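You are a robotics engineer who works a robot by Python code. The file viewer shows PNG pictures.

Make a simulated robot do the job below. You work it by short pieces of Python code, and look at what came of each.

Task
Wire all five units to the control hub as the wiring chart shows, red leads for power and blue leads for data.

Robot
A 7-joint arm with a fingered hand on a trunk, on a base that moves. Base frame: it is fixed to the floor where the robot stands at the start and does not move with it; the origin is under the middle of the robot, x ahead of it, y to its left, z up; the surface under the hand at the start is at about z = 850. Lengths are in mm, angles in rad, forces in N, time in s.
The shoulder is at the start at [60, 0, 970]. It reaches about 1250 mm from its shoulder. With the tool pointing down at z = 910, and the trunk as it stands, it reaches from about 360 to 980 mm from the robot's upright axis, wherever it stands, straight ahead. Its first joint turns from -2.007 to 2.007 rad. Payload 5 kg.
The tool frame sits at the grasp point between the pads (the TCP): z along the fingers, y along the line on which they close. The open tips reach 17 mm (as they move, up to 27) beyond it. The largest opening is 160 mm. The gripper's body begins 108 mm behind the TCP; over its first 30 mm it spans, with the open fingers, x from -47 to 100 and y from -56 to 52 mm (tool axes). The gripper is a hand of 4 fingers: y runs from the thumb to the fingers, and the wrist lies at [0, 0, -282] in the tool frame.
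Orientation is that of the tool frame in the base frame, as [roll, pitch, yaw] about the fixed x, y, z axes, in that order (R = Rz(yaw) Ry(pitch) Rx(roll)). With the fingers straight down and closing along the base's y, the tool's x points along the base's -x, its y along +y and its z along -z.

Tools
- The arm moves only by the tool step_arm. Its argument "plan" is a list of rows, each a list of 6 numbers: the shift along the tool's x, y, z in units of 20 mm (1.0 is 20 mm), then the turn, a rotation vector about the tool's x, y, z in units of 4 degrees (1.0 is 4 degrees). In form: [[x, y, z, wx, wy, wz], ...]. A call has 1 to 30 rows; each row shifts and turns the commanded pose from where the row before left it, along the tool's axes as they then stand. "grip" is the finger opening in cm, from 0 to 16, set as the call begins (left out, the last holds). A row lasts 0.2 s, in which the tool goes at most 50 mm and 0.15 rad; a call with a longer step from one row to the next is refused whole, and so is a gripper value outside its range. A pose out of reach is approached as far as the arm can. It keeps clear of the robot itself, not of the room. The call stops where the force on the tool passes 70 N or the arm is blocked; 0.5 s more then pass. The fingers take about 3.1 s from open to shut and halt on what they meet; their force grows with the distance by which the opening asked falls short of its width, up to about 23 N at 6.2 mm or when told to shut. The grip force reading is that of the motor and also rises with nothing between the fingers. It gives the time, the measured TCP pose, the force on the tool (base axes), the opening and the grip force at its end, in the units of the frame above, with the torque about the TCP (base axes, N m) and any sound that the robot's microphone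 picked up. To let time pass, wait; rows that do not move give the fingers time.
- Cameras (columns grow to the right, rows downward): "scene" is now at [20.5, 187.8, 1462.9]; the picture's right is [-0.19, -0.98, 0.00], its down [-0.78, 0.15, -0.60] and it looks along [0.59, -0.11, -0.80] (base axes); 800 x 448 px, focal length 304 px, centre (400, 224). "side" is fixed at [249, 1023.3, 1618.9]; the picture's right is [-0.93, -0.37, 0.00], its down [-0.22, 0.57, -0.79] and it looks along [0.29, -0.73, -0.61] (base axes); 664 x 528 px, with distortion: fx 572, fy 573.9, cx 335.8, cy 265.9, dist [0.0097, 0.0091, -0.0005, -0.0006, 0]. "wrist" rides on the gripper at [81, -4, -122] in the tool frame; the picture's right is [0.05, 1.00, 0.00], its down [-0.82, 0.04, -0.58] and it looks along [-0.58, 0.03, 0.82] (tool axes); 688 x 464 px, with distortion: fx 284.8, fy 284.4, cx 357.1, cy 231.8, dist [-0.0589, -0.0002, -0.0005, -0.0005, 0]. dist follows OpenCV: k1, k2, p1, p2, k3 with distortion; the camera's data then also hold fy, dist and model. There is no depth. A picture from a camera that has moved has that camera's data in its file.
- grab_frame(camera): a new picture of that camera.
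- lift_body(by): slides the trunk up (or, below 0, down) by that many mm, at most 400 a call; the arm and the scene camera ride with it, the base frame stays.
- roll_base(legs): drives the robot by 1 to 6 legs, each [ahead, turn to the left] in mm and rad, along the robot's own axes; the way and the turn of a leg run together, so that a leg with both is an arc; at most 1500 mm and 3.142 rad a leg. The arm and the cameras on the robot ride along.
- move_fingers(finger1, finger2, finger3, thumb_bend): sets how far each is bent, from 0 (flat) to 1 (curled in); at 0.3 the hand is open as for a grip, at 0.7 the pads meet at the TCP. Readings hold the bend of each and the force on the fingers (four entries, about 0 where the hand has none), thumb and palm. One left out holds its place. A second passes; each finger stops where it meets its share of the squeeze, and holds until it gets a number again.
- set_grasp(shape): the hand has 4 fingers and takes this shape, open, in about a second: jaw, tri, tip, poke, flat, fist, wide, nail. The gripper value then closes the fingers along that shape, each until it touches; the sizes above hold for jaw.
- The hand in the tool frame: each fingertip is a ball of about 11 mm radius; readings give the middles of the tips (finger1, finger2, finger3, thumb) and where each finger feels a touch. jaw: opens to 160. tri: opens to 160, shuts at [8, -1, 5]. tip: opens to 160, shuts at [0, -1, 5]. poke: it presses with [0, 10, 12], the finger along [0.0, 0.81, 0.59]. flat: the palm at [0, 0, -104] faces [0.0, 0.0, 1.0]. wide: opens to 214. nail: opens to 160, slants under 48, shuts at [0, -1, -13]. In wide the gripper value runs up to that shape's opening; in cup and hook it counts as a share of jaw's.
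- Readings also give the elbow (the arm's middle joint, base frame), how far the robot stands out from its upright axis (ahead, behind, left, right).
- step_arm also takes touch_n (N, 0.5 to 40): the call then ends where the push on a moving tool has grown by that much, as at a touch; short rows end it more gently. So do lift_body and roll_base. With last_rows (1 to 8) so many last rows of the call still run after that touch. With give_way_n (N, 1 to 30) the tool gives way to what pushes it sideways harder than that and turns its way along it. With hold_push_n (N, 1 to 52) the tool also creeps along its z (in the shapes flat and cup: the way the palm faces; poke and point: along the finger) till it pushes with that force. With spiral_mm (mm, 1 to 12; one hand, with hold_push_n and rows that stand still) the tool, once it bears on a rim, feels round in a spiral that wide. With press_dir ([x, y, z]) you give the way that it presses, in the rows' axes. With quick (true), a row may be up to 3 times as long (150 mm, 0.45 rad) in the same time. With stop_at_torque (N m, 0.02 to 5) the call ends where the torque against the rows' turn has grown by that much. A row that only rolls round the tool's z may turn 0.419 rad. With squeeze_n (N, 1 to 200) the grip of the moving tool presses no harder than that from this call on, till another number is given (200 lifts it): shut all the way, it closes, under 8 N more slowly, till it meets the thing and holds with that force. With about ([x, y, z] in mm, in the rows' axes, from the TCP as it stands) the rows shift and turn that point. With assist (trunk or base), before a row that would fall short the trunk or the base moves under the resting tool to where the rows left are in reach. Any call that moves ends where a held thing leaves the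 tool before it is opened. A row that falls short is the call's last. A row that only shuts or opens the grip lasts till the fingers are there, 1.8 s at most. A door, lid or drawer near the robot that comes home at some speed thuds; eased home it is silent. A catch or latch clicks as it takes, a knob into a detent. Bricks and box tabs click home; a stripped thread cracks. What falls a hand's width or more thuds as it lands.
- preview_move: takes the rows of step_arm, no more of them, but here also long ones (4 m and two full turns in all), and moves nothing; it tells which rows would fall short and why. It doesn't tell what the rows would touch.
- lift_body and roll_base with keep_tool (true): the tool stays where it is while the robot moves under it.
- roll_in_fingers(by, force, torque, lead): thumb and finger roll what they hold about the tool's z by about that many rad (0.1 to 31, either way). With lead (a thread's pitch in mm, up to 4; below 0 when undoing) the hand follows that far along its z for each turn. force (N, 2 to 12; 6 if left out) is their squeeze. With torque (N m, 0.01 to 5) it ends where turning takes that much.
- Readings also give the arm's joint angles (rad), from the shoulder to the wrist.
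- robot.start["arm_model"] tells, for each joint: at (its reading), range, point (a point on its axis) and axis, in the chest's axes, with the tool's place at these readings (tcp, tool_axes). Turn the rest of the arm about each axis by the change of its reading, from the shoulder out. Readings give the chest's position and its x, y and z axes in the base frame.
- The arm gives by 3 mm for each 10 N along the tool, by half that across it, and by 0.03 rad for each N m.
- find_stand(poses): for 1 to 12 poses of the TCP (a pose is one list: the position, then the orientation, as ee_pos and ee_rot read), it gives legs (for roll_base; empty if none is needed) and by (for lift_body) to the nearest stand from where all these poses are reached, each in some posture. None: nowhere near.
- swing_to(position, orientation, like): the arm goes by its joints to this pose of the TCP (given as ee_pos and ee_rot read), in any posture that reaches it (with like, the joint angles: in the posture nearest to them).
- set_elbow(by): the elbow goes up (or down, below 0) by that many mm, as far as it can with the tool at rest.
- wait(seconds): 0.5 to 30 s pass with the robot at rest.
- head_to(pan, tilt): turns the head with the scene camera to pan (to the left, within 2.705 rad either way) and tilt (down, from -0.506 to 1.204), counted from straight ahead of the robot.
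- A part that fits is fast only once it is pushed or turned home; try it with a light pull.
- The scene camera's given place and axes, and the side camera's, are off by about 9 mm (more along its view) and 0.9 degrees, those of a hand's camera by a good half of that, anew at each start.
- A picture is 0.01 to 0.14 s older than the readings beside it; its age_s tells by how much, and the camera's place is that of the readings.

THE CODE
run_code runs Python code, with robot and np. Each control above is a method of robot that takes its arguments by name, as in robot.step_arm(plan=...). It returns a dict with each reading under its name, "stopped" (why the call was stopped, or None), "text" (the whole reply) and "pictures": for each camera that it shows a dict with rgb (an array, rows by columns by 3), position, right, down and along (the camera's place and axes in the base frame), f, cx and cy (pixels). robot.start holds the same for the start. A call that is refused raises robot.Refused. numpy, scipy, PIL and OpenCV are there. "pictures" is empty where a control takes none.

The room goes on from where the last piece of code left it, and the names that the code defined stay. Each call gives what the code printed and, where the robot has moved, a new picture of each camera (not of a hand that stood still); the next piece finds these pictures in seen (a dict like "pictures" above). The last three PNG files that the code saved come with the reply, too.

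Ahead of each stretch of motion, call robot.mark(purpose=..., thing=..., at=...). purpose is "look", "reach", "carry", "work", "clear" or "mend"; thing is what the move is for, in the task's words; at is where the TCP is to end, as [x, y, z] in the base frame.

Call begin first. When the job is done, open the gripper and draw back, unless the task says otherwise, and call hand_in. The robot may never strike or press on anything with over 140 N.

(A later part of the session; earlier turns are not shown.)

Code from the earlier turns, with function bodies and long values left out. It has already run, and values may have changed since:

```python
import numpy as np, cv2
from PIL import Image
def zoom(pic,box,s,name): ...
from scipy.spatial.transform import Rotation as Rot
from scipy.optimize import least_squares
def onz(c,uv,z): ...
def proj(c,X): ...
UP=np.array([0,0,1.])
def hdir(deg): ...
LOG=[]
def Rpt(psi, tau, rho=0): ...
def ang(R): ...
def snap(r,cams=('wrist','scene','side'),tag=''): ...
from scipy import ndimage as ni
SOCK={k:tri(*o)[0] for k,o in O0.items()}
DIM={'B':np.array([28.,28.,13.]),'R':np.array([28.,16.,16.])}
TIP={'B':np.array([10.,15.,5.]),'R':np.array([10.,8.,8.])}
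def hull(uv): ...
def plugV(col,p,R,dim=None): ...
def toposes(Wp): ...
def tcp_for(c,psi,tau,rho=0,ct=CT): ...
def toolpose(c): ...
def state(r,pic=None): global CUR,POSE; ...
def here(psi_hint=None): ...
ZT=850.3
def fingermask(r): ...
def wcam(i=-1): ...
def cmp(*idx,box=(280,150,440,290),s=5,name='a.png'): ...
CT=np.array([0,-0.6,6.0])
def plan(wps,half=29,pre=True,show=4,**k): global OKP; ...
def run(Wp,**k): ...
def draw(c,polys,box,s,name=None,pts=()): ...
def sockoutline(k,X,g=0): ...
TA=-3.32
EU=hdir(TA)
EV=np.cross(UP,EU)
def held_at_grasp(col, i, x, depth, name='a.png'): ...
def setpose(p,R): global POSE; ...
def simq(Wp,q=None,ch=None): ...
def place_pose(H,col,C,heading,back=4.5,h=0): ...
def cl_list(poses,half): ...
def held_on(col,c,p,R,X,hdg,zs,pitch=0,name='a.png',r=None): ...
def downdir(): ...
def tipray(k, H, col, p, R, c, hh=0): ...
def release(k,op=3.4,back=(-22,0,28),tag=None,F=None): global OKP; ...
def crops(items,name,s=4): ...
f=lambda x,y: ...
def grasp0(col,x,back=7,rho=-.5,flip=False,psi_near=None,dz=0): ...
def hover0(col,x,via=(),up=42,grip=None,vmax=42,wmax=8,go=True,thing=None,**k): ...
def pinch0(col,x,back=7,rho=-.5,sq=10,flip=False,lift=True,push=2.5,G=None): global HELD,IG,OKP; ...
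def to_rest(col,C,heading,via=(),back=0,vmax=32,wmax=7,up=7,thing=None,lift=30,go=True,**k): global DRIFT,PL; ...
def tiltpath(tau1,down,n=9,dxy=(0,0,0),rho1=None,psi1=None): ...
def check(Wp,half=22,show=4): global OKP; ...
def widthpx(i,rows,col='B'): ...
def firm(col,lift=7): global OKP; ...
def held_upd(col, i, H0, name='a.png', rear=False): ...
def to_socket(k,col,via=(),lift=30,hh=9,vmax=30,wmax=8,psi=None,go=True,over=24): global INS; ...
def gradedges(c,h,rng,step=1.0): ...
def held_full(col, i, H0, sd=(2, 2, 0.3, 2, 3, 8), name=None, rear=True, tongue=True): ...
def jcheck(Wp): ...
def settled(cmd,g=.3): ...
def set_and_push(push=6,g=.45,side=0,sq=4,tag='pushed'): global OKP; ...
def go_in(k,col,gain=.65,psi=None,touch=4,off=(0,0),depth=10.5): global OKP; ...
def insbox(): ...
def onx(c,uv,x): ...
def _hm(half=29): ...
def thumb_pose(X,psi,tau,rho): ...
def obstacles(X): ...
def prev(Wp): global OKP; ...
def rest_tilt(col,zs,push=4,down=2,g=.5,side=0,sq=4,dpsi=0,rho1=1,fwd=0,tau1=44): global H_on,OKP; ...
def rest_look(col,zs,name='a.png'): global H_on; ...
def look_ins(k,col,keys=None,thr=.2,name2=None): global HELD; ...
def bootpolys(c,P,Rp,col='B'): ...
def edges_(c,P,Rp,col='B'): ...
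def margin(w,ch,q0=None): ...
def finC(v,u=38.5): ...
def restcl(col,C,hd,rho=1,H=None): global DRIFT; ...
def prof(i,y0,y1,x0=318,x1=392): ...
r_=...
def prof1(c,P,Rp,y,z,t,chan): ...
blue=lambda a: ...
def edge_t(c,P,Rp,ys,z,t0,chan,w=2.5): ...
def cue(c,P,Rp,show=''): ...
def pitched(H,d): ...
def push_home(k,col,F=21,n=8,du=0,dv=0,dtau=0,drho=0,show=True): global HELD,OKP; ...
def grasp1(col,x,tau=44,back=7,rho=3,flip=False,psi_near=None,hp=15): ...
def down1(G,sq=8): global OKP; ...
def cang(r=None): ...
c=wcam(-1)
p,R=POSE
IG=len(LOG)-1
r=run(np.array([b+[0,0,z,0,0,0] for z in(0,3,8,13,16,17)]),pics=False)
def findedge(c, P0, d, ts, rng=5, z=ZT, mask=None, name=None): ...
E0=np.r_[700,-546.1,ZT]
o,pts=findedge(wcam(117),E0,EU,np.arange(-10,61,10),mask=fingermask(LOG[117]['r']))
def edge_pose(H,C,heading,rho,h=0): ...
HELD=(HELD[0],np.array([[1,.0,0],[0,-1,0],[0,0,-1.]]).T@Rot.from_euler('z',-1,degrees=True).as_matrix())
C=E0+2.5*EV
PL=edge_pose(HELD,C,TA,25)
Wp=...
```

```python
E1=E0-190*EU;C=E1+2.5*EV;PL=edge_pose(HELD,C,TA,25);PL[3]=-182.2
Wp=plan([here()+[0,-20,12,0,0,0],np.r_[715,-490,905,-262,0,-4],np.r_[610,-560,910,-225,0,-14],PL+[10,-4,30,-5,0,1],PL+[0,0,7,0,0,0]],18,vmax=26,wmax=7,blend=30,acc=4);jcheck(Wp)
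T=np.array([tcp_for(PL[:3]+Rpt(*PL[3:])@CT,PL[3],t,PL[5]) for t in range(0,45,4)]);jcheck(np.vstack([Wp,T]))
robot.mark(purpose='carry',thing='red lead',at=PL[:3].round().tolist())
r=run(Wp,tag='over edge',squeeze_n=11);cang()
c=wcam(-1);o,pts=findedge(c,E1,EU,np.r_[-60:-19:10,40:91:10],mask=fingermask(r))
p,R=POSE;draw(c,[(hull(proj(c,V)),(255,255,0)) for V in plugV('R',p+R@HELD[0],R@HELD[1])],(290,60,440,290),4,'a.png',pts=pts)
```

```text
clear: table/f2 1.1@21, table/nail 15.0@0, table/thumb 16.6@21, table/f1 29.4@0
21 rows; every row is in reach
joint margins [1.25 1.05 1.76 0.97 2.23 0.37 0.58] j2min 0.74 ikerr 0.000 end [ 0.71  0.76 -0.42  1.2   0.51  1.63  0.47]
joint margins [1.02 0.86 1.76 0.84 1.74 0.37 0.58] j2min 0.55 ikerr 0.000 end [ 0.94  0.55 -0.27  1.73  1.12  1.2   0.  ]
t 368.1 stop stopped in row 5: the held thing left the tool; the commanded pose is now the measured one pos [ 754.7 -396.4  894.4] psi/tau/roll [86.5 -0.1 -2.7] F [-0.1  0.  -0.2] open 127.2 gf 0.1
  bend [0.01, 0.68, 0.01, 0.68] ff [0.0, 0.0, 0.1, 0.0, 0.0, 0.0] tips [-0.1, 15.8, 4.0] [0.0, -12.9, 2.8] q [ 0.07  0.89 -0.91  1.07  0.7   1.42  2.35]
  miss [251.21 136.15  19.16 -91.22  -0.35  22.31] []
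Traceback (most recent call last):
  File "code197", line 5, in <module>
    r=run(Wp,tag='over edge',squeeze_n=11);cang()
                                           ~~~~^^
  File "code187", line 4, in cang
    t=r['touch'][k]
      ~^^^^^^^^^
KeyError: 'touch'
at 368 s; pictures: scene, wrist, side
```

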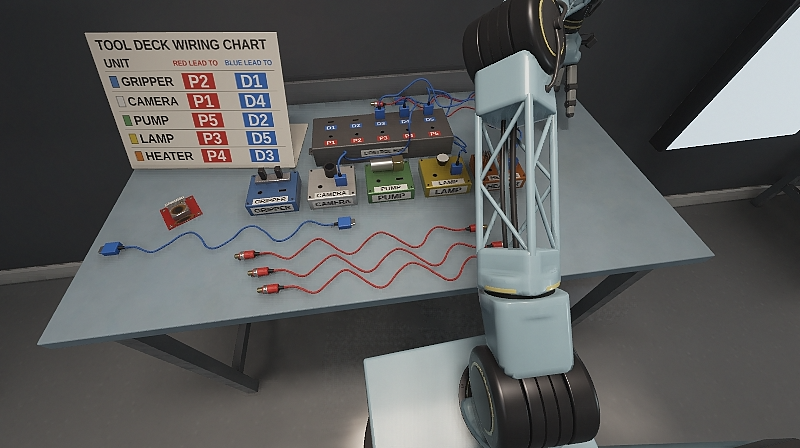

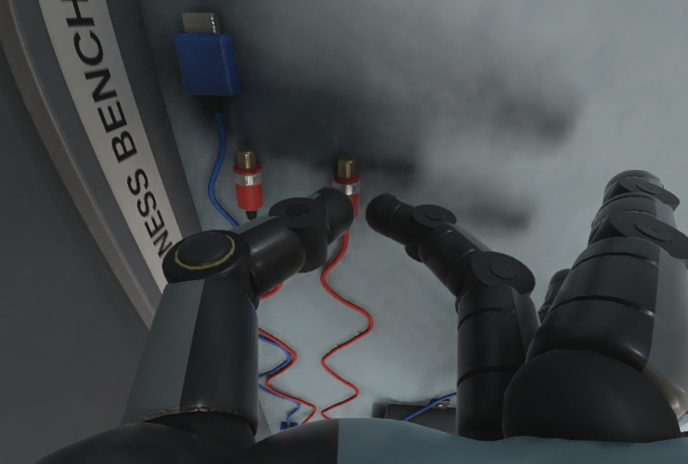

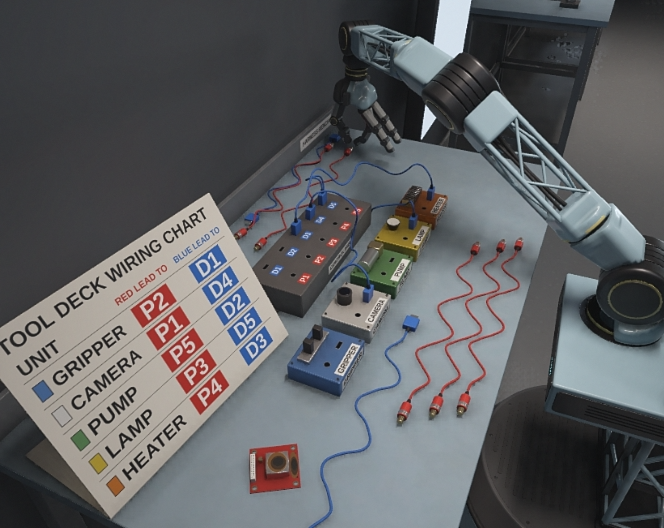

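```python
def cang(r=None):
    r=r or CUR;o=[]
    for k in(1,3):
        t=(r.get('touch') or [None]*4)[k]
        if t is None: o.append(None);continue
        d=np.array(t)-r['fingertips'][k];o.append((np.round(d,1).tolist(),round(float(np.degrees(np.arctan2(np.hypot(d[0],d[2]),abs(d[1])))),1)))
    print('contact',o,'ff',r['finger forces'],'F',r['force'],'z',r['ee_pos'][2],'gap %.1f'%(r['fingertips'][1][1]-r['fingertips'][3][1]))
# contour model of the red plug: (axial position, radius) from the rear boot to the tip
RP=dict(boot=-23.3,rear=-14.,r0=5.3,r1=11.7,front=14.,tip=23.,R=7.9,Rt=4.7,Rb=2.7,ch=.9)
def redcurves(P,a,cam,D=None):
    D=D or RP;d=cam-P;n=d-(d@a)*a;L=np.linalg.norm(n);n/=L;s=np.cross(a,n);out=[]
    def arc(x,r,t0,t1,name,k=13,back=False):
        t=np.radians(np.linspace(t0,t1,k));out.append((name,P+x*a+r*((-1 if back else 1)*np.cos(t)[:,None]*n+np.sin(t)[:,None]*s)))
    def side(x0,x1,r,name,k):
        q=r/L
        for sg in(-1,1): out.append((name,P+np.linspace(x0,x1,k)[:,None]*a+r*(q*n+sg*np.sqrt(1-q*q)*s)))
    ch=D['ch'];v=lambda x:(d@a-x)/L      # > 0: the camera is ahead of x
    side(D['rear']+2,D['r0']-1,D['R'],'body',14);side(D['r0']+1,D['r1']-1,D['R']+.1,'ringside',5);side(D['front']+2,D['tip']-1.6,D['Rt'],'tipside',7)
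    arc(D['r0'],D['R']+.1,-62,62,'ring0',21);arc(D['r1'],D['R']+.1,-62,62,'ring1',21)
    f=lambda w:ch*(1-np.hypot(1,w))/1.
    for nm,x,r,sg,t in(('tipend',D['tip'],D['Rt'],1,50),('rearend',D['rear'],D['R'],-1,50),('bootend',D['boot'],D['Rb'],-1,35)):
        w=v(x)*sg;c_=ch if nm!='bootend' else 0;k=np.hypot(1,w)
        if nm=='rearend':
            if w<.15:
                arc(x-sg*c_*(1-1/k),r-c_*(1-abs(w)/k),-t,t,nm,13,back=w>0)
            else:
                for t0,t1 in((-65,-38),(38,65)): arc(x-sg*c_*(1-1/k),r-c_*(1-abs(w)/k),t0,t1,nm,5,back=True)
        elif nm=='bootend': arc(x,r,-t,t,nm,5)
        else: arc(x-sg*c_*(1-1/k),r-c_*(1-abs(w)/k),-t,t,nm,9,back=w>0)
    return out
def curveedges(c,curves,rng,mask=None,gmin=2.5):
    im=c.setdefault('_g',ni.gaussian_filter(c['rgb'].astype(float),(.45,.45,0)));obs=[]
    d=np.arange(-rng-.5,rng+.51,.2)
    for ci,(nm,X) in enumerate(curves):
        uv=proj(c,X);T=np.gradient(uv,axis=0);T/=np.linalg.norm(T,axis=1)[:,None]+1e-9;N=T[:,::-1]*[1,-1]
        for j in range(len(uv)):
            Pp=uv[j]+d[:,None]*N[j]
            v=np.mean([np.array([ni.map_coordinates(im[...,k],[Pp[:,1]+o*T[j,1],Pp[:,0]+o*T[j,0]],order=3,prefilter=False) for k in range(3)]) for o in(-.5,.5)],0)
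            if nm in('ring0','ring1','body','rearend','bootend'): v=(v[0]-(v[1]+v[2])/2)[None]*1.3
            g=np.linalg.norm(v[:,2:]-v[:,:-2],axis=0);k=(g*np.exp(-(d[1:-1]/(1.6*rng))**2)).argmax()
            while 0<k<len(g)-1 and max(g[k-1],g[k+1])>g[k]: k+=1 if g[k+1]>g[k-1] else -1
            if 0<k<len(g)-1 and g[k]>gmin:
                o=.5*(g[k-1]-g[k+1])/(g[k-1]-2*g[k]+g[k+1]-1e-9);q=uv[j]+(d[k+1]+o*.2)*N[j]
                if mask is None or mask(c,q[None])[0]: obs.append((ci,j,q,N[j],min(1,g[k]/8)))
    return obs
def fitred(c,model,x0,sd,mask=None,rngs=(5,3,2,1.5,1.2),name=None,skip=(),s=7,quiet=False):
    x=np.array(x0,float);x0=x.copy();sd=np.array(sd,float)
    cur=lambda x:[(nm,X) for nm,X in redcurves(*model(x)[:2],c['position'],*model(x)[2:]) if nm not in skip]
    for rng in rngs:
        cv=cur(x);obs=curveedges(c,cv,rng,mask);key=[(nm,len(X)) for nm,X in cv]
        def res(x):
            cv=cur(x)
            if [(nm,len(X)) for nm,X in cv]!=key: return np.full(len(obs),9.)
            uv=[proj(c,X) for nm,X in cv];return np.array([(uv[i][j]-q)@n for i,j,q,n,w in obs])
        w=np.array([o[4] for o in obs]);sc=max(.3,rng*.2)
        f=lambda x:np.r_[np.sign(r_:=res(x))*sc*np.sqrt(w*np.log1p((r_/sc)**2))*.5,.3*(x-x0)/sd]
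        x=least_squares(f,x,jac=lambda x:np.array([(f(x+d*.02)-f(x-d*.02))/.04 for d in np.eye(len(x))]).T,max_nfev=12).x
    e=res(x)
    if not quiet: print('red fit',np.round(x,2),'n',len(obs),'err %.2f'%np.median(np.abs(e)))
    if name:
        U=np.vstack([proj(c,X) for nm,X in cur(x)]);lo=np.maximum(U.min(0)-14,0).astype(int);hi=(U.max(0)+14).astype(int);box=(lo[0],lo[1],hi[0],hi[1])
        im=np.array(draw(c,[],box,s)).copy();im0=im.copy()
        for nm,X in cur(x): cv2.polylines(im,[((proj(c,X)-lo+.5)*s*16).astype(np.int32)],False,(255,255,0),1,cv2.LINE_AA,4)
        for o in obs: cv2.circle(im,tuple(((o[2]-lo+.5)*s).astype(int)),1,(0,255,0),-1)
        Image.fromarray(np.hstack([im,im0])).save(name)
    return x
# calibrate the profile on the earlier straight-down picture
i=[j for j,l in enumerate(LOG) if l['tag']=='down'][-2];c=wcam(i);print(i)
ks=['boot','r0','r1','tip','R','Rt']
def m(x): return np.r_[x[:2],ZT+7.9],hdir(x[2]),{**RP,**dict(zip(ks,x[3:]))}
x=fitred(c,m,[762,-380.3,-93.2]+[RP[k] for k in ks],[9,9,9]+[2]*6,name='a.png',s=8)
```

```text
128
red fit [ 762.59 -379.96  -90.84  -24.88    4.3    11.31   24.35    7.92    4.17] n 108 err 0.22
at 368 s; pictures: a.png
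```

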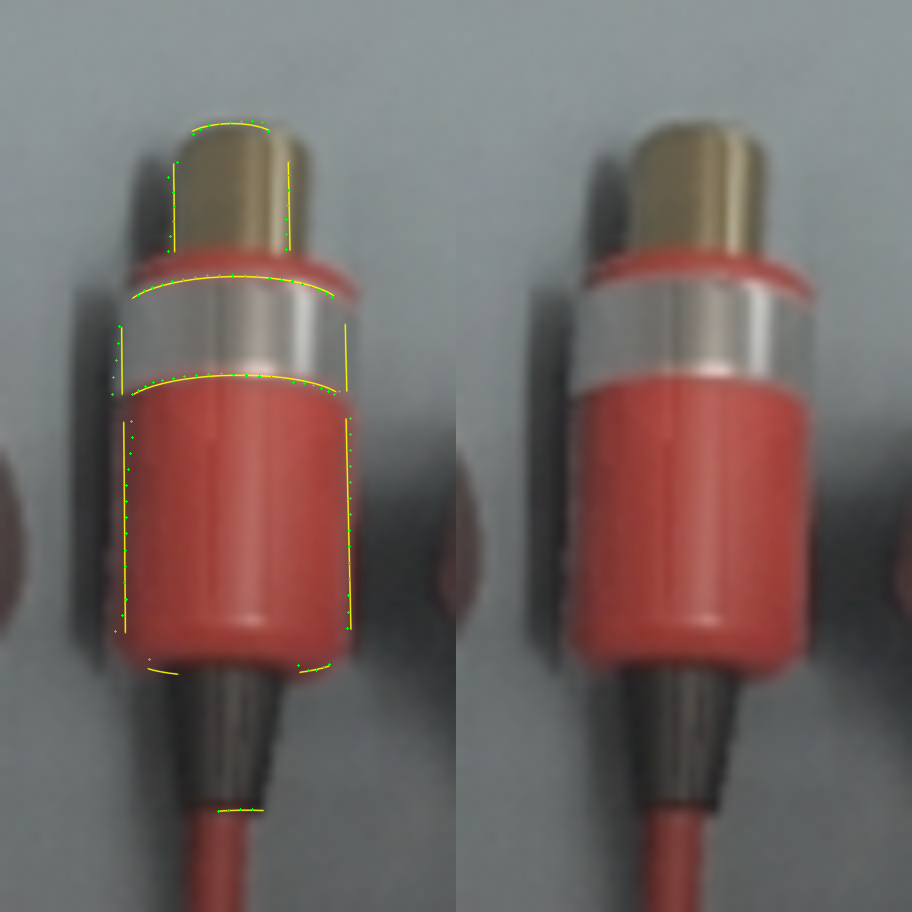

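```python
_rc=redcurves
def redcurves(P,a,cam,D=None):
    D=D or RP;out=_rc(P,a,cam,D);d=cam-P;n=d-(d@a)*a;n/=np.linalg.norm(n);s=np.cross(a,n);f=np.linspace(.3,.88,6)[:,None]
    for sg in(-1,1): out.append(('bootside',P+(D['rear']+f*(D['boot']-D['rear']))*a+sg*(D['Ra']+f*(D['Rb']-D['Ra']))*s))
    return out
def curveedges(c,curves,rng,mask=None,gmin=2.0):
    im=c.setdefault('_g',ni.gaussian_filter(c['rgb'].astype(float),(.45,.45,0)));obs=[]
    d=np.arange(-rng-.5,rng+.51,.2)
    for ci,(nm,X) in enumerate(curves):
        uv=proj(c,X);T=np.gradient(uv,axis=0);T/=np.linalg.norm(T,axis=1)[:,None]+1e-9;N=T[:,::-1]*[1,-1]
        for j in range(len(uv)):
            Pp=uv[j]+d[:,None]*N[j]
            v=np.mean([np.array([ni.map_coordinates(im[...,k],[Pp[:,1]+o*T[j,1],Pp[:,0]+o*T[j,0]],order=3,prefilter=False) for k in range(3)]) for o in(-.5,.5)],0)
            I=v.mean(0)+25
            if nm in('ring0','ring1','bootend'): v=(v[0]-(v[1]+v[2])/2)[None]*1.3
            elif nm in('body','rearend'): v=((v[0]-(v[1]+v[2])/2)/I*110)[None]
            elif nm in('tipside','tipend'): v=(((v[0]+v[1])/2-v[2])/I*260)[None]
            g=np.linalg.norm(v[:,2:]-v[:,:-2],axis=0);k=(g*np.exp(-(d[1:-1]/(1.6*rng))**2)).argmax()
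            while 0<k<len(g)-1 and max(g[k-1],g[k+1])>g[k]: k+=1 if g[k+1]>g[k-1] else -1
            if 0<k<len(g)-1 and g[k]>gmin:
                o=.5*(g[k-1]-g[k+1])/(g[k-1]-2*g[k]+g[k+1]-1e-9);q=uv[j]+(d[k+1]+o*.2)*N[j]
                if mask is None or mask(c,q[None])[0]: obs.append((ci,j,q,N[j],min(1,g[k]/8)))
    return obs
RP.update(boot=-24.6,r0=4.4,r1=11.3,tip=24.2,Ra=4.2,Rb=2.9)
ks=['boot','r0','r1','tip','R','Rt','Ra','Rb'];xs=[]
for j,nm in((128,'a.png'),(127,'b.png'),(132,'c.png')):
    print(j,LOG[j]['tag']);c=wcam(j)
    xs.append(fitred(c,m,[762.3,-380.3,-93.2]+[RP[k] for k in ks],[9,9,9]+[2]*8,name=nm,s=6,mask=fingermask(LOG[j]['r']),skip=('ringside',)))
```

```text
128 down
red fit [ 762.24 -380.14  -92.35  -25.01    4.05   11.07   23.73    8.1     4.39    3.72    1.88] n 119 err 0.17
127 hover
red fit [ 763.8  -379.09  -93.08  -24.7     4.22   11.11   23.48    7.55    4.59    4.47    3.12] n 120 err 0.31
132 down
red fit [ 762.98 -379.21  -94.59  -24.31    3.74   11.45   24.06    7.66    4.97    4.45    3.02] n 114 err 0.20
at 368 s; pictures: a.png, b.png, c.png
```

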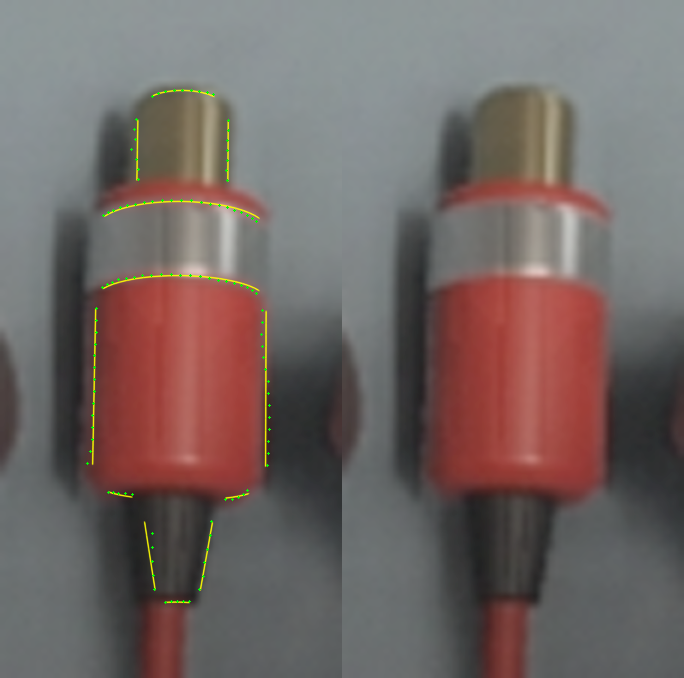

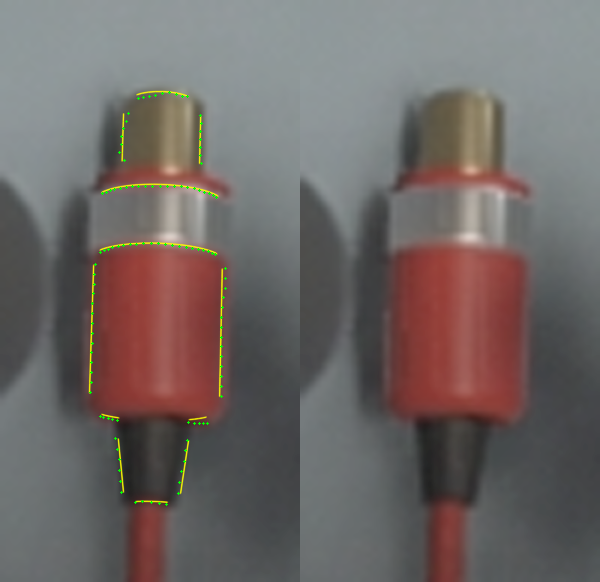

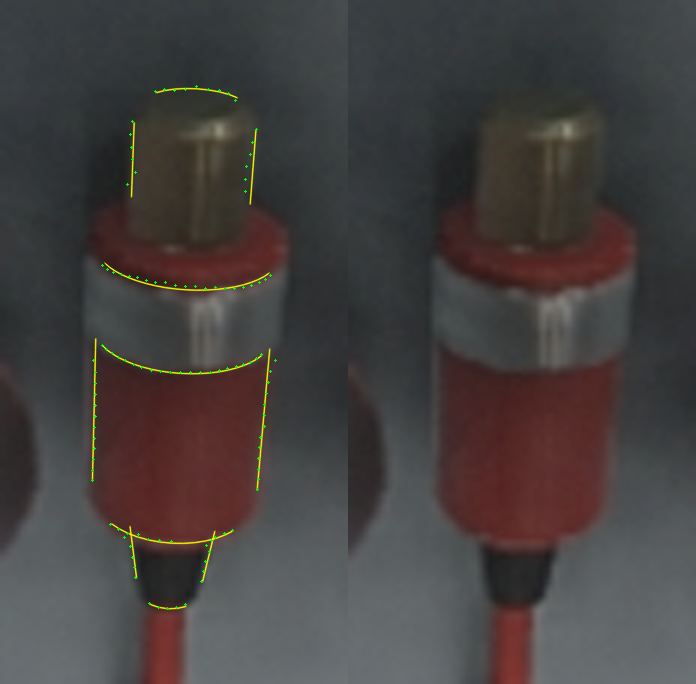

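```python
RP.update(boot=-24.6,r0=4.1,r1=11.2,tip=23.8,R=7.8,Rt=4.7,Ra=4.45,Rb=3.05);TIP['R']=np.array([9.8,9.4,9.4])
def flatred(c,x0,r=None,name='a.png',z=None,rngs=(8,5,3,2,1.5),s=5):
    z=ZT+7.9 if z is None else z
    return fitred(c,lambda x:(np.r_[x[:2],z],hdir(x[2])),x0,[20,20,30],mask=fingermask(r or CUR),name=name,skip=('ringside',),rngs=rngs,s=s)
c=wcam(-1);X=onz(c,(346,188),ZT+12);print(X)
xr=flatred(c,[X[0],X[1]+7,-93])
```

```text
[ 762.67 -397.9   862.3 ]
red fit [ 763.4  -391.17  -92.53] n 51 err 0.21
at 368 s; pictures: a.png
```

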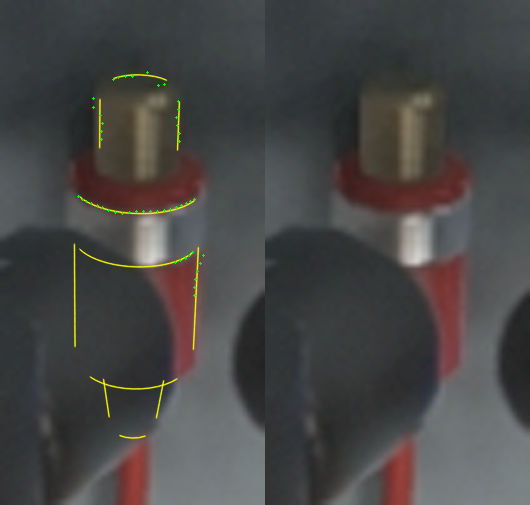

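```python
G=grasp1('R',xr,back=7,rho=3,psi_near=-276,hp=16.5);print(G,cl_list(toposes([G]),25)[:3])
robot.mark(purpose='mend',thing='red lead: take its plug between the tips again',at=G[:3].round().tolist())
b=here();c0=b[:3]+Rpt(*b[3:])@CT;c1=G[:3]+Rpt(*G[3:])@CT;OKP=True
W=tiltpath(44,0,n=8,dxy=c1+9*UP-c0,rho1=3,psi1=G[3]);W=np.vstack([W,G+[0,0,5,0,0,0]])
r=run(W,pics=False,grip=2.8,quiet=True)
r=run(np.array([G+[0,0,5-k*1.2,0,0,0] for k in range(9)]),pics=False,touch_n=2.0,quiet=True,squeeze_n=5)
p,R=POSE;print('touch',r['stopped'] is not None,r.get('touch'),'off',here()-G,'pinch height %.1f'%((p+R@CT)[2]-ZT),r['finger forces'],r['force'])
snap(r,cams=('wrist',),tag='down')
r=state(robot.move_fingers(finger2=.71,thumb_bend=.69));cang()
snap(r,cams=('wrist',),tag='caged');cmp(-2,-1,box=(300,140,410,260),s=5)
```

```text
[ 763.11 -380.66  870.44 -273.53   44.      3.  ] [(np.float64(-0.2), 'table', 'nail'), (np.float64(24.5), 'board', 'thumb'), (np.float64(44.5), 'wall', 'thumb')]
touch True [None, None, None, [-8.5, -29.5, 18.9]] off [ 1.11  1.03  0.64  0.41 -0.13  0.04] pinch height 16.4 [0.0, 0.0, 0.1, 0.0, 1.2, 0.0] [0.6, -1.4, 1.8]
contact [None, ([-7.7, -2.2, 15.4], 82.7)] ff [0.1, 0.0, 0.1, 0.0, 2.6, 0.0] F [0.6, -0.2, 2.9] z 870.5 gap 38.8
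at 374 s; pictures: scene, wrist, side, a.png
```

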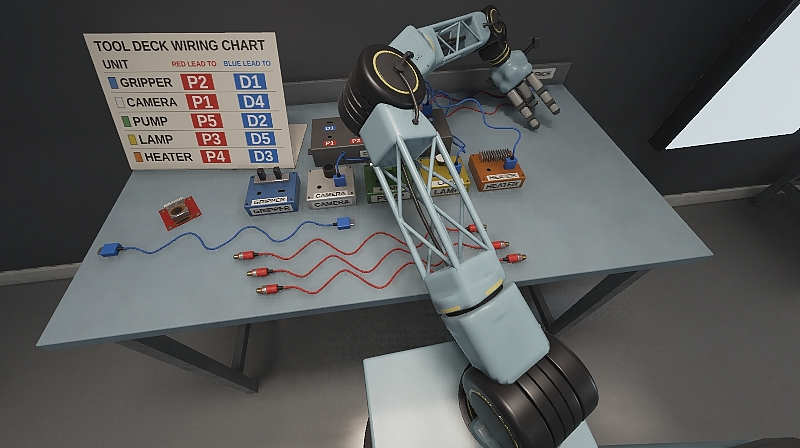

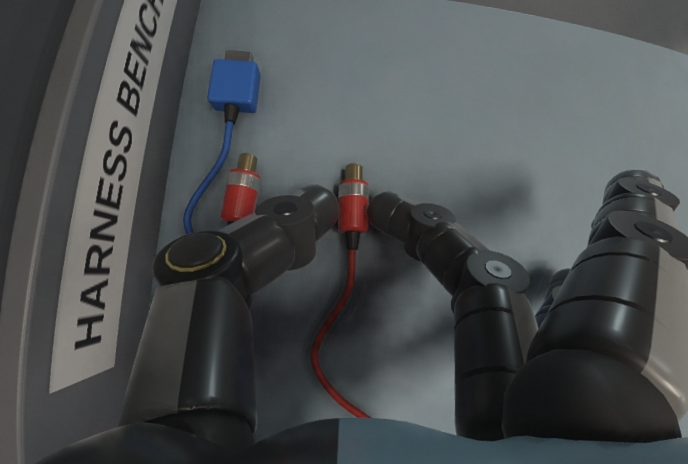

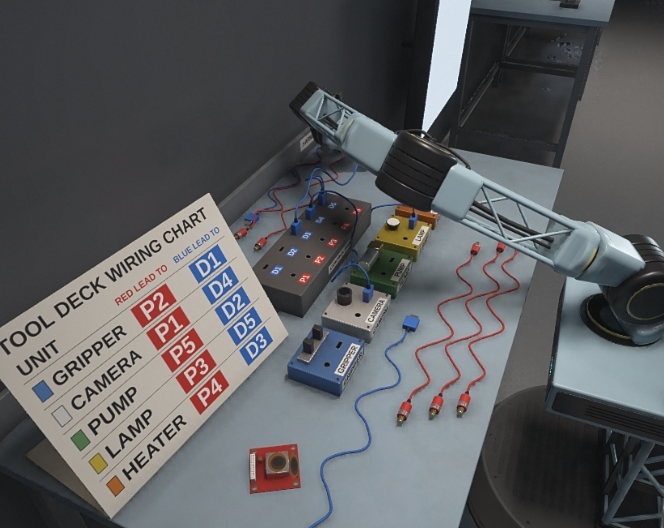

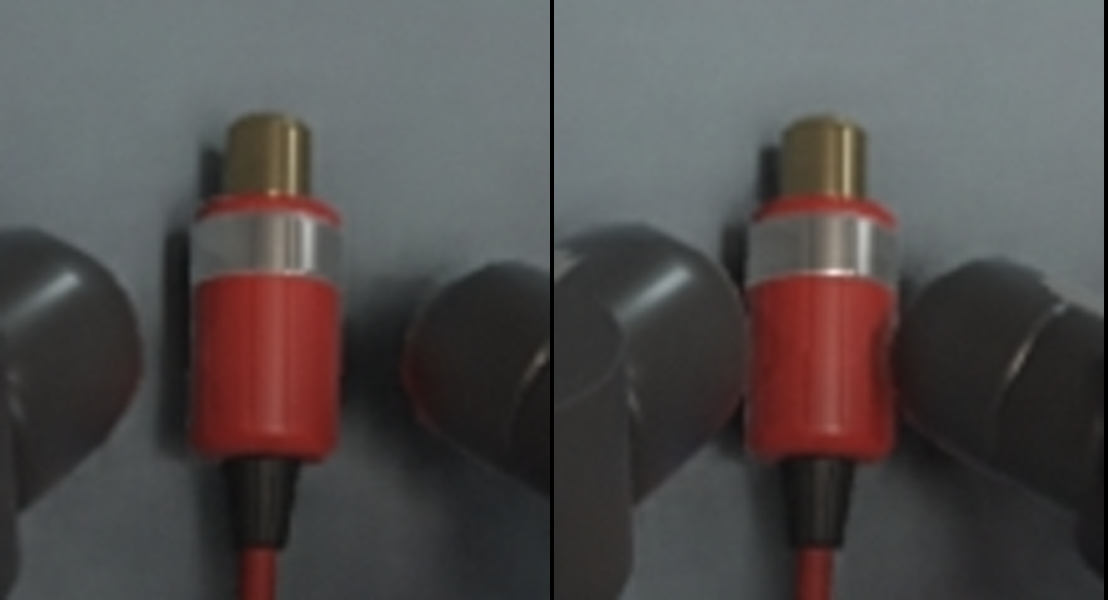

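```python
b=here();OKP=True
r=run(np.array([b,b+[0,0,1.0,0,0,0]]),pics=False,quiet=True,squeeze_n=7)
r=state(robot.move_fingers(finger2=.74,thumb_bend=.74));cang();print(r['fingertips'],r['bend'])
snap(r,cams=('wrist',),tag='caged');cmp(-2,-1,box=(300,140,410,260),s=4)
```

```text
contact [([-3.2, -7.7, 1.1], 23.7), ([-2.5, 7.8, 5.7], 38.6)] ff [0.0, 4.2, 0.0, 0.0, 4.3, 0.0] F [0.9, 0.1, 1.6] z 871.2 gap 28.4
[[30.0, 124.4, -15.2], [0.5, 17.7, 8.8], [-29.5, 124.8, -15.2], [-0.8, -10.7, 2.6]] [0.01, 0.66, 0.01, 0.7]
at 376 s; pictures: scene, wrist, side, a.png
```

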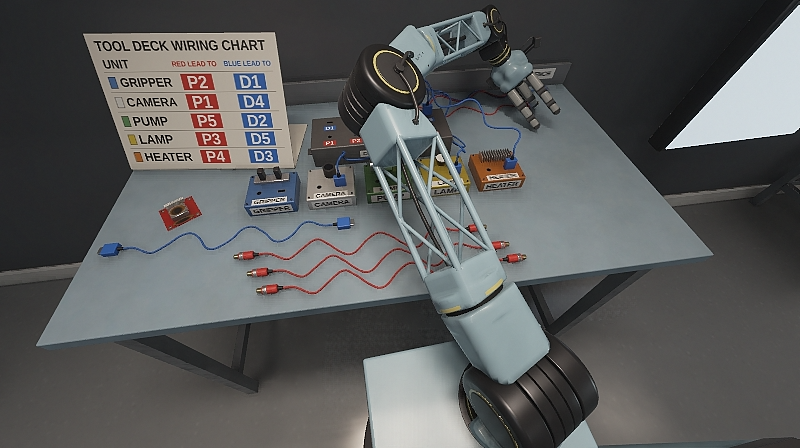

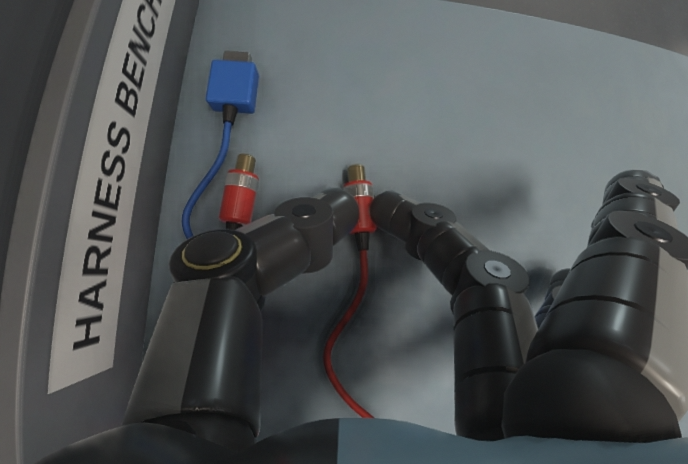

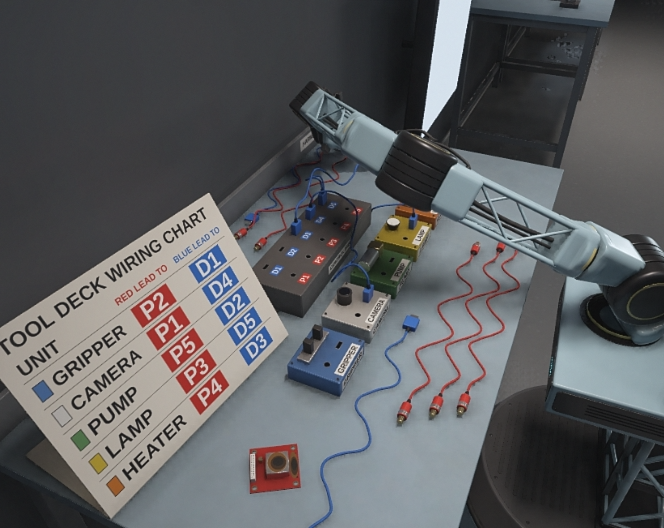

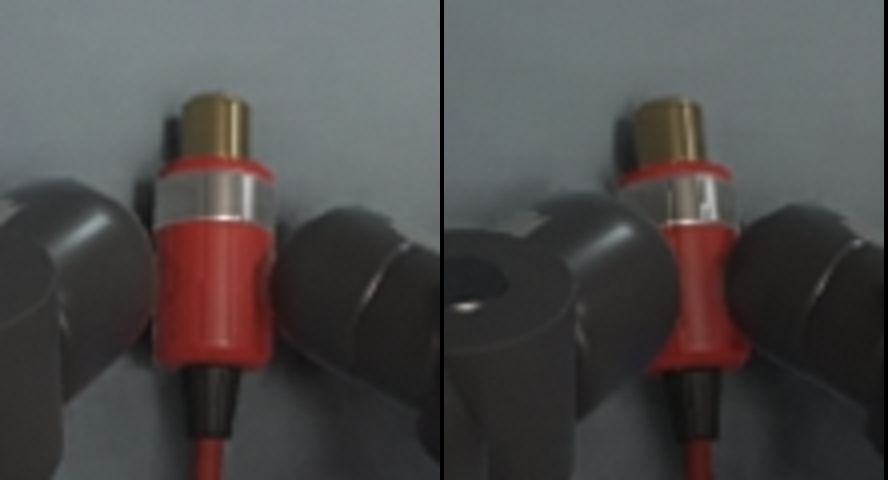

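```python
def edgeoff(X): return (np.r_[X[:2],ZT]-E0)@EV
b=here();CTn=np.array([0,2.,5.]);c0=b[:3]+Rpt(*b[3:])@CTn;a0=b[3]+180;a1=TA-360*np.round((TA-a0-90)/360)
Rr=(edgeoff(c0)-10)/((hdir(a0)-hdir(a1))@-EV);cen=c0+Rr*hdir(a0);print(a0,a1,Rr)
N=18;i=np.arange(N)+.5;v=np.minimum(1,np.minimum(i+.3,N-i+.3)/3.5);s=np.r_[0,np.cumsum(v)]/v.sum()
W=np.array([tcp_for(cen-Rr*hdir(a0+(a1-a0)*f),b[3]+(a1-a0)*f,44,3,CTn) for f in s]);W=np.vstack([W[:1],W])
W[0]=b;print(W[-1],edgeoff(W[-1,:3]+Rpt(*W[-1,3:])@CTn));check(W,18);jcheck(W)
robot.mark(purpose='carry',thing='red lead: slide its plug to the bench edge',at=W[-1,:3].round().tolist())
r=run(W,tag='slid',hold_push_n=3,press_dir=downdir(),squeeze_n=4);cang()
zoom(LOG[-1]['wrist'],(270,130,440,270),5,'a.png')
```

```text
-93.11990673396872 -3.32 156.67472444798221
[ 593.78 -527.73  871.69 -183.32   44.      3.  ] 9.999999999999943
[(np.float64(1.3), 'table', 'nail'), (np.float64(26.2), 'board', 'thumb'), (np.float64(46.2), 'wall', 'thumb'), (np.float64(104.8), 'unit h', 'body')]
every row is in reach
joint margins [0.28 0.63 1.3  0.54 2.52 1.03 0.39] j2min 0.32 ikerr 0.000 end [ 1.67  0.68  1.04  1.82 -0.12  0.34  0.79]
t 380.6 stop None pos [ 617.4 -452.8  874. ] psi/tau/roll [148.3  44.    3.2] F [0.9 0.9 3.6] open 126.6 gf 3.0
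  bend [0.01, 0.67, 0.01, 0.69] ff [0.0, 2.3, 0.1, 0.1, 4.7, 0.0] tips [0.5, 16.6, 7.6] [-0.3, -11.9, 3.3] q [0.73 0.31 0.09 2.03 0.13 0.03 1.31]
  miss [ 23.52  75.97   1.92 -28.38   0.1    0.15] []
contact [([-5.1, -7.3, 3.8], 41.1), ([-4.1, 6.3, 6.1], 49.4)] ff [0.0, 2.3, 0.1, 0.1, 4.7, 0.0] F [0.9, 0.9, 3.6] z 874.0 gap 28.5
at 381 s; pictures: scene, wrist, side, a.png
```

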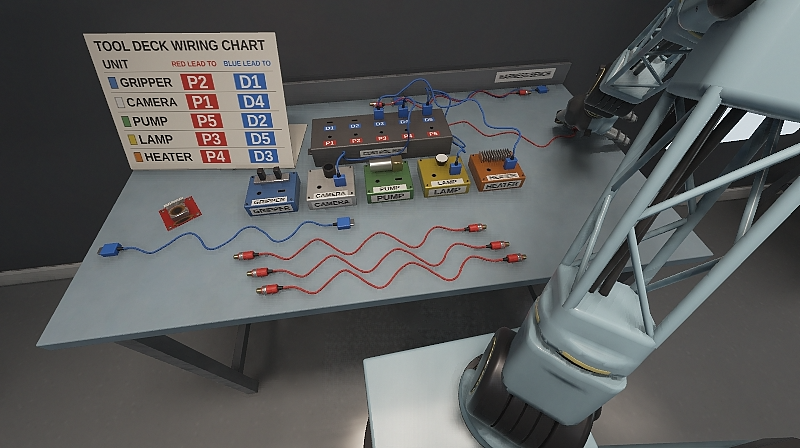

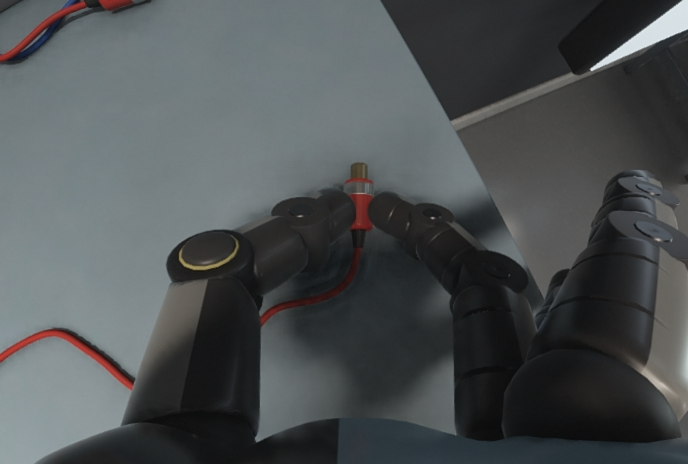

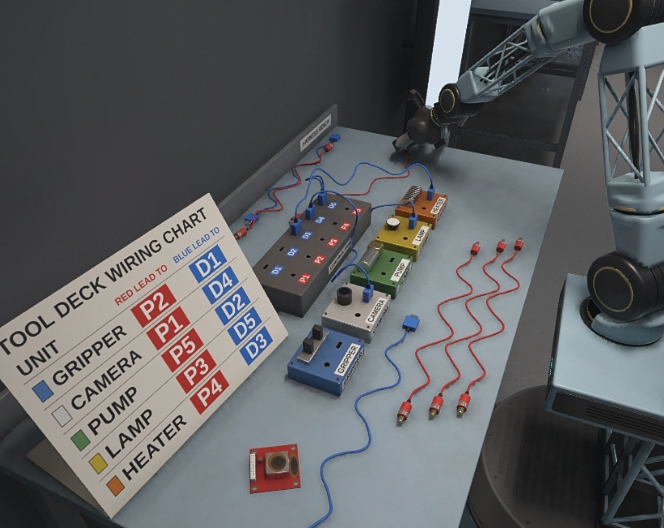

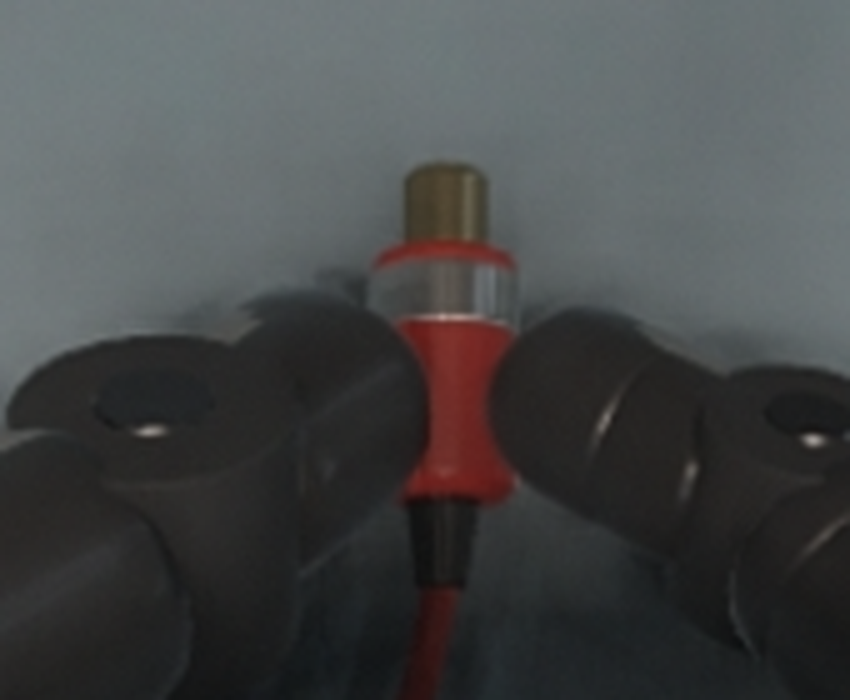

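```python
print(CUR['text'][:300])
b=here();c0=b[:3]+Rpt(*b[3:])@CTn;print(b,c0,edgeoff(c0))
def slidepath(c1,psi1,tau1=44,rho1=3,N=9,acc=2.5):
    b=here();c0=b[:3]+Rpt(*b[3:])@CTn;i=np.arange(N)+.5;v=np.minimum(1,np.minimum(i+.3,N-i+.3)/acc);s=np.r_[0,np.cumsum(v)]/v.sum()
    c1=np.r_[c1[:2],c0[2]];return np.array([tcp_for(c0+(c1-c0)*f,*(b[3:]+(np.array([psi1,tau1,rho1])-b[3:])*f),CTn) for f in s])
for x_ in(-110,-80,-40):
    W=slidepath(E0+x_*EU+10*EV,-183.3);Q,E=simq(W);print(x_);print(np.round(Q[::3],2))
```

```text
time_s: 380.6
ee_pos: [617.4, -452.8, 874.0]
ee_rot: [3.065, -0.767, -0.5]
force: [0.9, 0.9, 3.6]
ft_torque: [0.01, -0.01, -0.04]
opening: 126.6
grasp_force: 3.0
shape: fingers
bend: [0.01, 0.67, 0.01, 0.69]
finger forces: [0.0, 2.3, 0.1, 0.1, 4.7, 0.0]
fingertips: [[30.0, 124.4, -15.2], [0.5, 16.6,
[ 617.3  -451.77  873.61 -211.7    44.1     3.15] [ 619.11 -455.46  870.14] 85.80160902564161
-110
[[ 0.74  0.31  0.1   2.03  0.13  0.04  1.31]
 [ 1.22  0.38  0.57  2.    0.07  0.08  1.13]
 [ 1.57  0.54  0.92  1.91 -0.01  0.21  0.88]
 [ 1.68  0.66  1.03  1.83 -0.06  0.34  0.73]]
-80
[[ 0.74  0.31  0.1   2.03  0.13  0.04  1.31]
 [ 1.18  0.38  0.54  1.98  0.07  0.08  1.13]
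 [ 1.5   0.55  0.86  1.87 -0.01  0.22  0.9 ]
 [ 1.59  0.67  0.97  1.78 -0.06  0.35  0.75]]
-40
[[ 0.74  0.31  0.1   2.03  0.13  0.04  1.31]
 [ 1.14  0.39  0.5   1.96  0.08  0.09  1.14]
 [ 1.4   0.56  0.79  1.82 -0.    0.23  0.92]
 [ 1.48  0.68  0.9   1.7  -0.05  0.36  0.77]]
at 381 s; pictures: none, as the robot has not moved
```

```python
W=slidepath(E0-90*EU+9*EV,-183.3,N=14);OKP=True
r=run(W,tag='slid',hold_push_n=3.5,press_dir=downdir());cang()
c=wcam(-1);p,R=POSE;c0=p+R@CTn
xr=flatred(c,[*(c0+4*hdir(here()[3]+180))[:2],here()[3]+180],name='a.png')
o,pts=findedge(c,np.r_[xr[:2],ZT]-edgeoff(xr)*EV,EU,np.r_[-70:-29:10,30:81:10],mask=fingermask(r));print('plug to edge',edgeoff(xr)-np.median(o[:,1]))
```

```text
t 383.9 stop None pos [ 605.1 -530.5  875. ] psi/tau/roll [176.6  44.1   2.8] F [0.  1.7 4.6] open 126.0 gf 2.9
  bend [0.01, 0.68, 0.01, 0.69] ff [0.0, 0.8, 0.0, 0.0, 5.4, 0.1] tips [0.0, 15.0, 7.1] [-0.3, -11.9, 3.3] q [ 1.61  0.66  0.98  1.79 -0.03  0.35  0.72]
  miss [-0.93 -0.59  0.97 -0.01 -0.01 -0.19] []
contact [([-4.0, -7.9, 3.8], 34.9), ([-5.9, 6.7, 4.4], 47.7)] ff [0.0, 0.8, 0.0, 0.0, 5.4, 0.1] F [0.0, 1.7, 4.6] z 875.0 gap 26.9
red fit [ 614.57 -532.71   -3.49] n 64 err 0.85
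edge offsets [-0.2 -0.3  1.1 -0.2  0.2 -0.1  0.1 -0.2  0.1 -0.2  0.1]
plug to edge 8.517379626213403
at 384 s; pictures: scene, wrist, side, a.png
```

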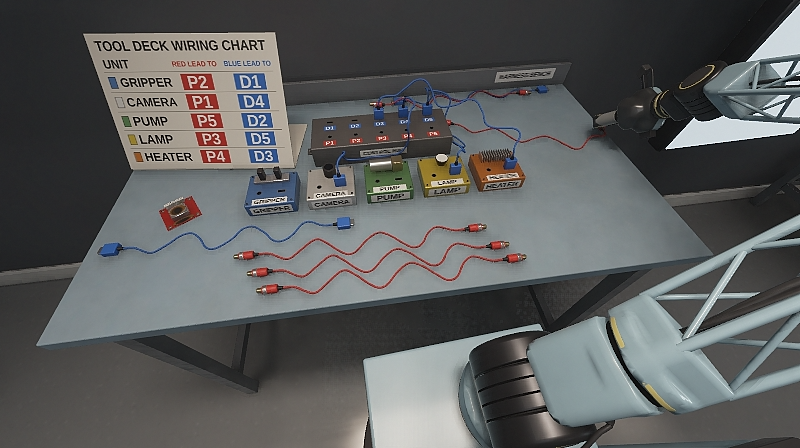

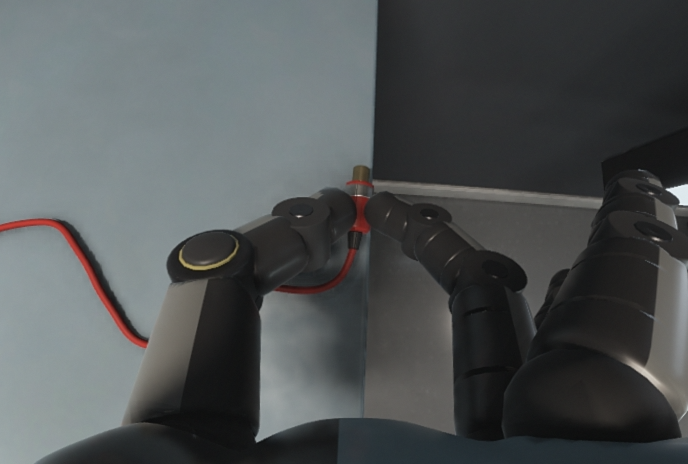

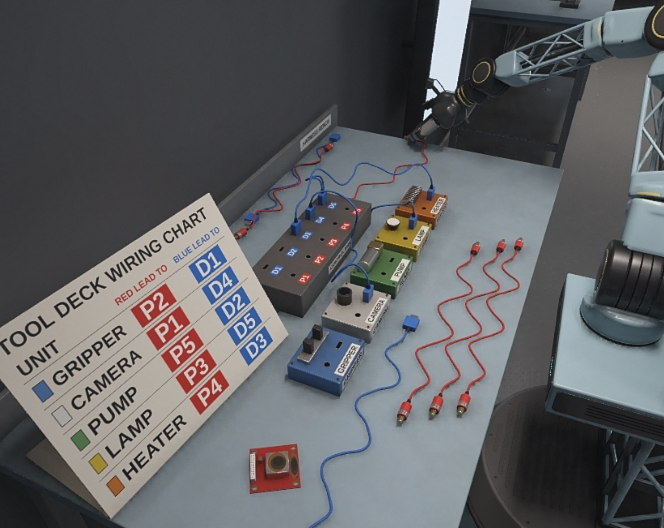

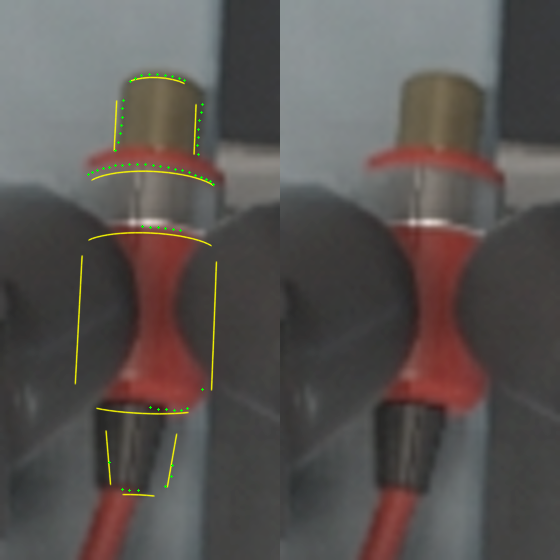

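```python
_rc0=_rc
def fitred(c,model,x0,sd,mask=None,rngs=(5,3,2,1.5,1.2),name=None,skip=(),s=7,quiet=False):
    x=np.array(x0,float);x0=x.copy();sd=np.array(sd,float)
    cur=lambda x:[(nm,X) for nm,X in redcurves(*model(x)[:2],c['position'],*model(x)[2:]) if nm not in skip]
    for rng in rngs:
        cv=cur(x);obs=curveedges(c,cv,rng,mask);P,a=model(x)[:2]
        def frame(P,a):
            d=c['position']-P;n=d-(d@a)*a;n/=np.linalg.norm(n);return np.array([a,n,np.cross(a,n)])
        Lc=(np.array([cv[i][1][j] for i,j,*_ in obs])-P)@frame(P,a).T;Q=np.array([o[2] for o in obs]);Nn=np.array([o[3] for o in obs]);w=np.array([o[4] for o in obs]);sc=max(.3,rng*.25)
        def res(x):
            P,a=model(x)[:2];return ((proj(c,P+Lc@frame(P,a))-Q)*Nn).sum(1)
        f=lambda x:np.r_[np.sign(r_:=res(x))*sc*np.sqrt(w*np.log1p((r_/sc)**2))*.5,.3*(x-x0)/sd]
        x=least_squares(lambda y:f(x+y),np.zeros(len(x)),jac=lambda y:np.array([(f(x+y+d*.02)-f(x+y-d*.02))/.04 for d in np.eye(len(x))]).T,max_nfev=25).x+x
    e=res(x)
    if not quiet: print('red fit',np.round(x,2),'n',len(obs),'err %.2f'%np.median(np.abs(e)))
    if name:
        U=np.vstack([proj(c,X) for nm,X in cur(x)]);lo=np.maximum(U.min(0)-14,0).astype(int);hi=(U.max(0)+14).astype(int);box=(lo[0],lo[1],hi[0],hi[1])
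        im=np.array(draw(c,[],box,s)).copy();im0=im.copy()
        for nm,X in cur(x): cv2.polylines(im,[((proj(c,X)-lo+.5)*s*16).astype(np.int32)],False,(255,255,0),1,cv2.LINE_AA,4)
        for o in obs: cv2.circle(im,tuple(((o[2]-lo+.5)*s).astype(int)),1,(0,255,0),-1)
        Image.fromarray(np.hstack([im,im0])).save(name)
    return x
xr=flatred(c,[xr[0],xr[1],-8],name='b.png',rngs=(4,3,2,1.5));print('plug to edge',edgeoff(xr)-np.median(o[:,1]),'pinch back',(xr[:2]-c0[:2])@hdir(xr[2])[:2],'CT height',c0[2]-ZT)
def edgepath(A,inw,e0,e1,psi,tau,rho0,rho1,N=8,half=18,final=1.0):
    # A: point on the plug's axis to be pinched; inw: unit vector from the edge into the bench
    W=[]
    for f in np.linspace(0,1,N+1):
        g=.5*f+.5*(3*f*f-2*f**3);rho=rho0+(rho1-rho0)*g;R=Rpt(psi,tau,rho);ax=A+(e1-e0)*min(1,g*1.6)*inw
        up=Rot.from_rotvec(np.radians(rho)*hdir(psi)).apply(UP)
        pts=np.array([[s*8,-half-3,19] for s in(-1,1)]) if rho1<0 else np.array([[s*5.6,half-3,18.5] for s in(-1,1)])
        low=((pts-CT)@R.T)[:,2].min();off=max(final,(ZT+.2-ax[2]-low)/up[2])
        W.append(tcp_for(ax+off*up,psi,tau,rho))
    print('final offset %.1f'%off);return np.array(W)
A=np.r_[xr[:2],ZT+7.9]-6*hdir(xr[2]);e0=edgeoff(A)-np.median(o[:,1])
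W=edgepath(A,EV,e0,3.5,-184.5,44,2,-26);print(e0);print(np.round(W[[0,4,-1]],1),here());check(np.vstack([here(),W]),18);jcheck(W)
```

```text
red fit [ 615.09 -532.32   -6.79] n 72 err 0.15
plug to edge 8.939049563809194 pinch back 5.291753980130749 CT height 20.795601858959458
final offset 1.0
9.302690113235196
[[ 605.6 -531.9  869.7 -184.5   44.     2. ]
 [ 605.2 -538.3  864.2 -184.5   44.   -12. ]
 [ 605.1 -540.   861.9 -184.5   44.   -26. ]] [ 606.4  -530.11  874.59 -183.31   43.99    2.81]
[(np.float64(-10.7), 'table', 'f2'), (np.float64(234.1), 'board', 'nail'), (np.float64(243.1), 'unit h', 'thumb'), (np.float64(249.1), 'wall', 'f1')]
every row is in reach
joint margins [0.3  0.98 1.52 0.77 2.73 1.29 2.2 ] j2min 0.66 ikerr 0.000 end [1.65 0.89 1.04 1.57 0.13 0.72 0.8 ]
at 384 s; pictures: scene, wrist, side, b.png
```

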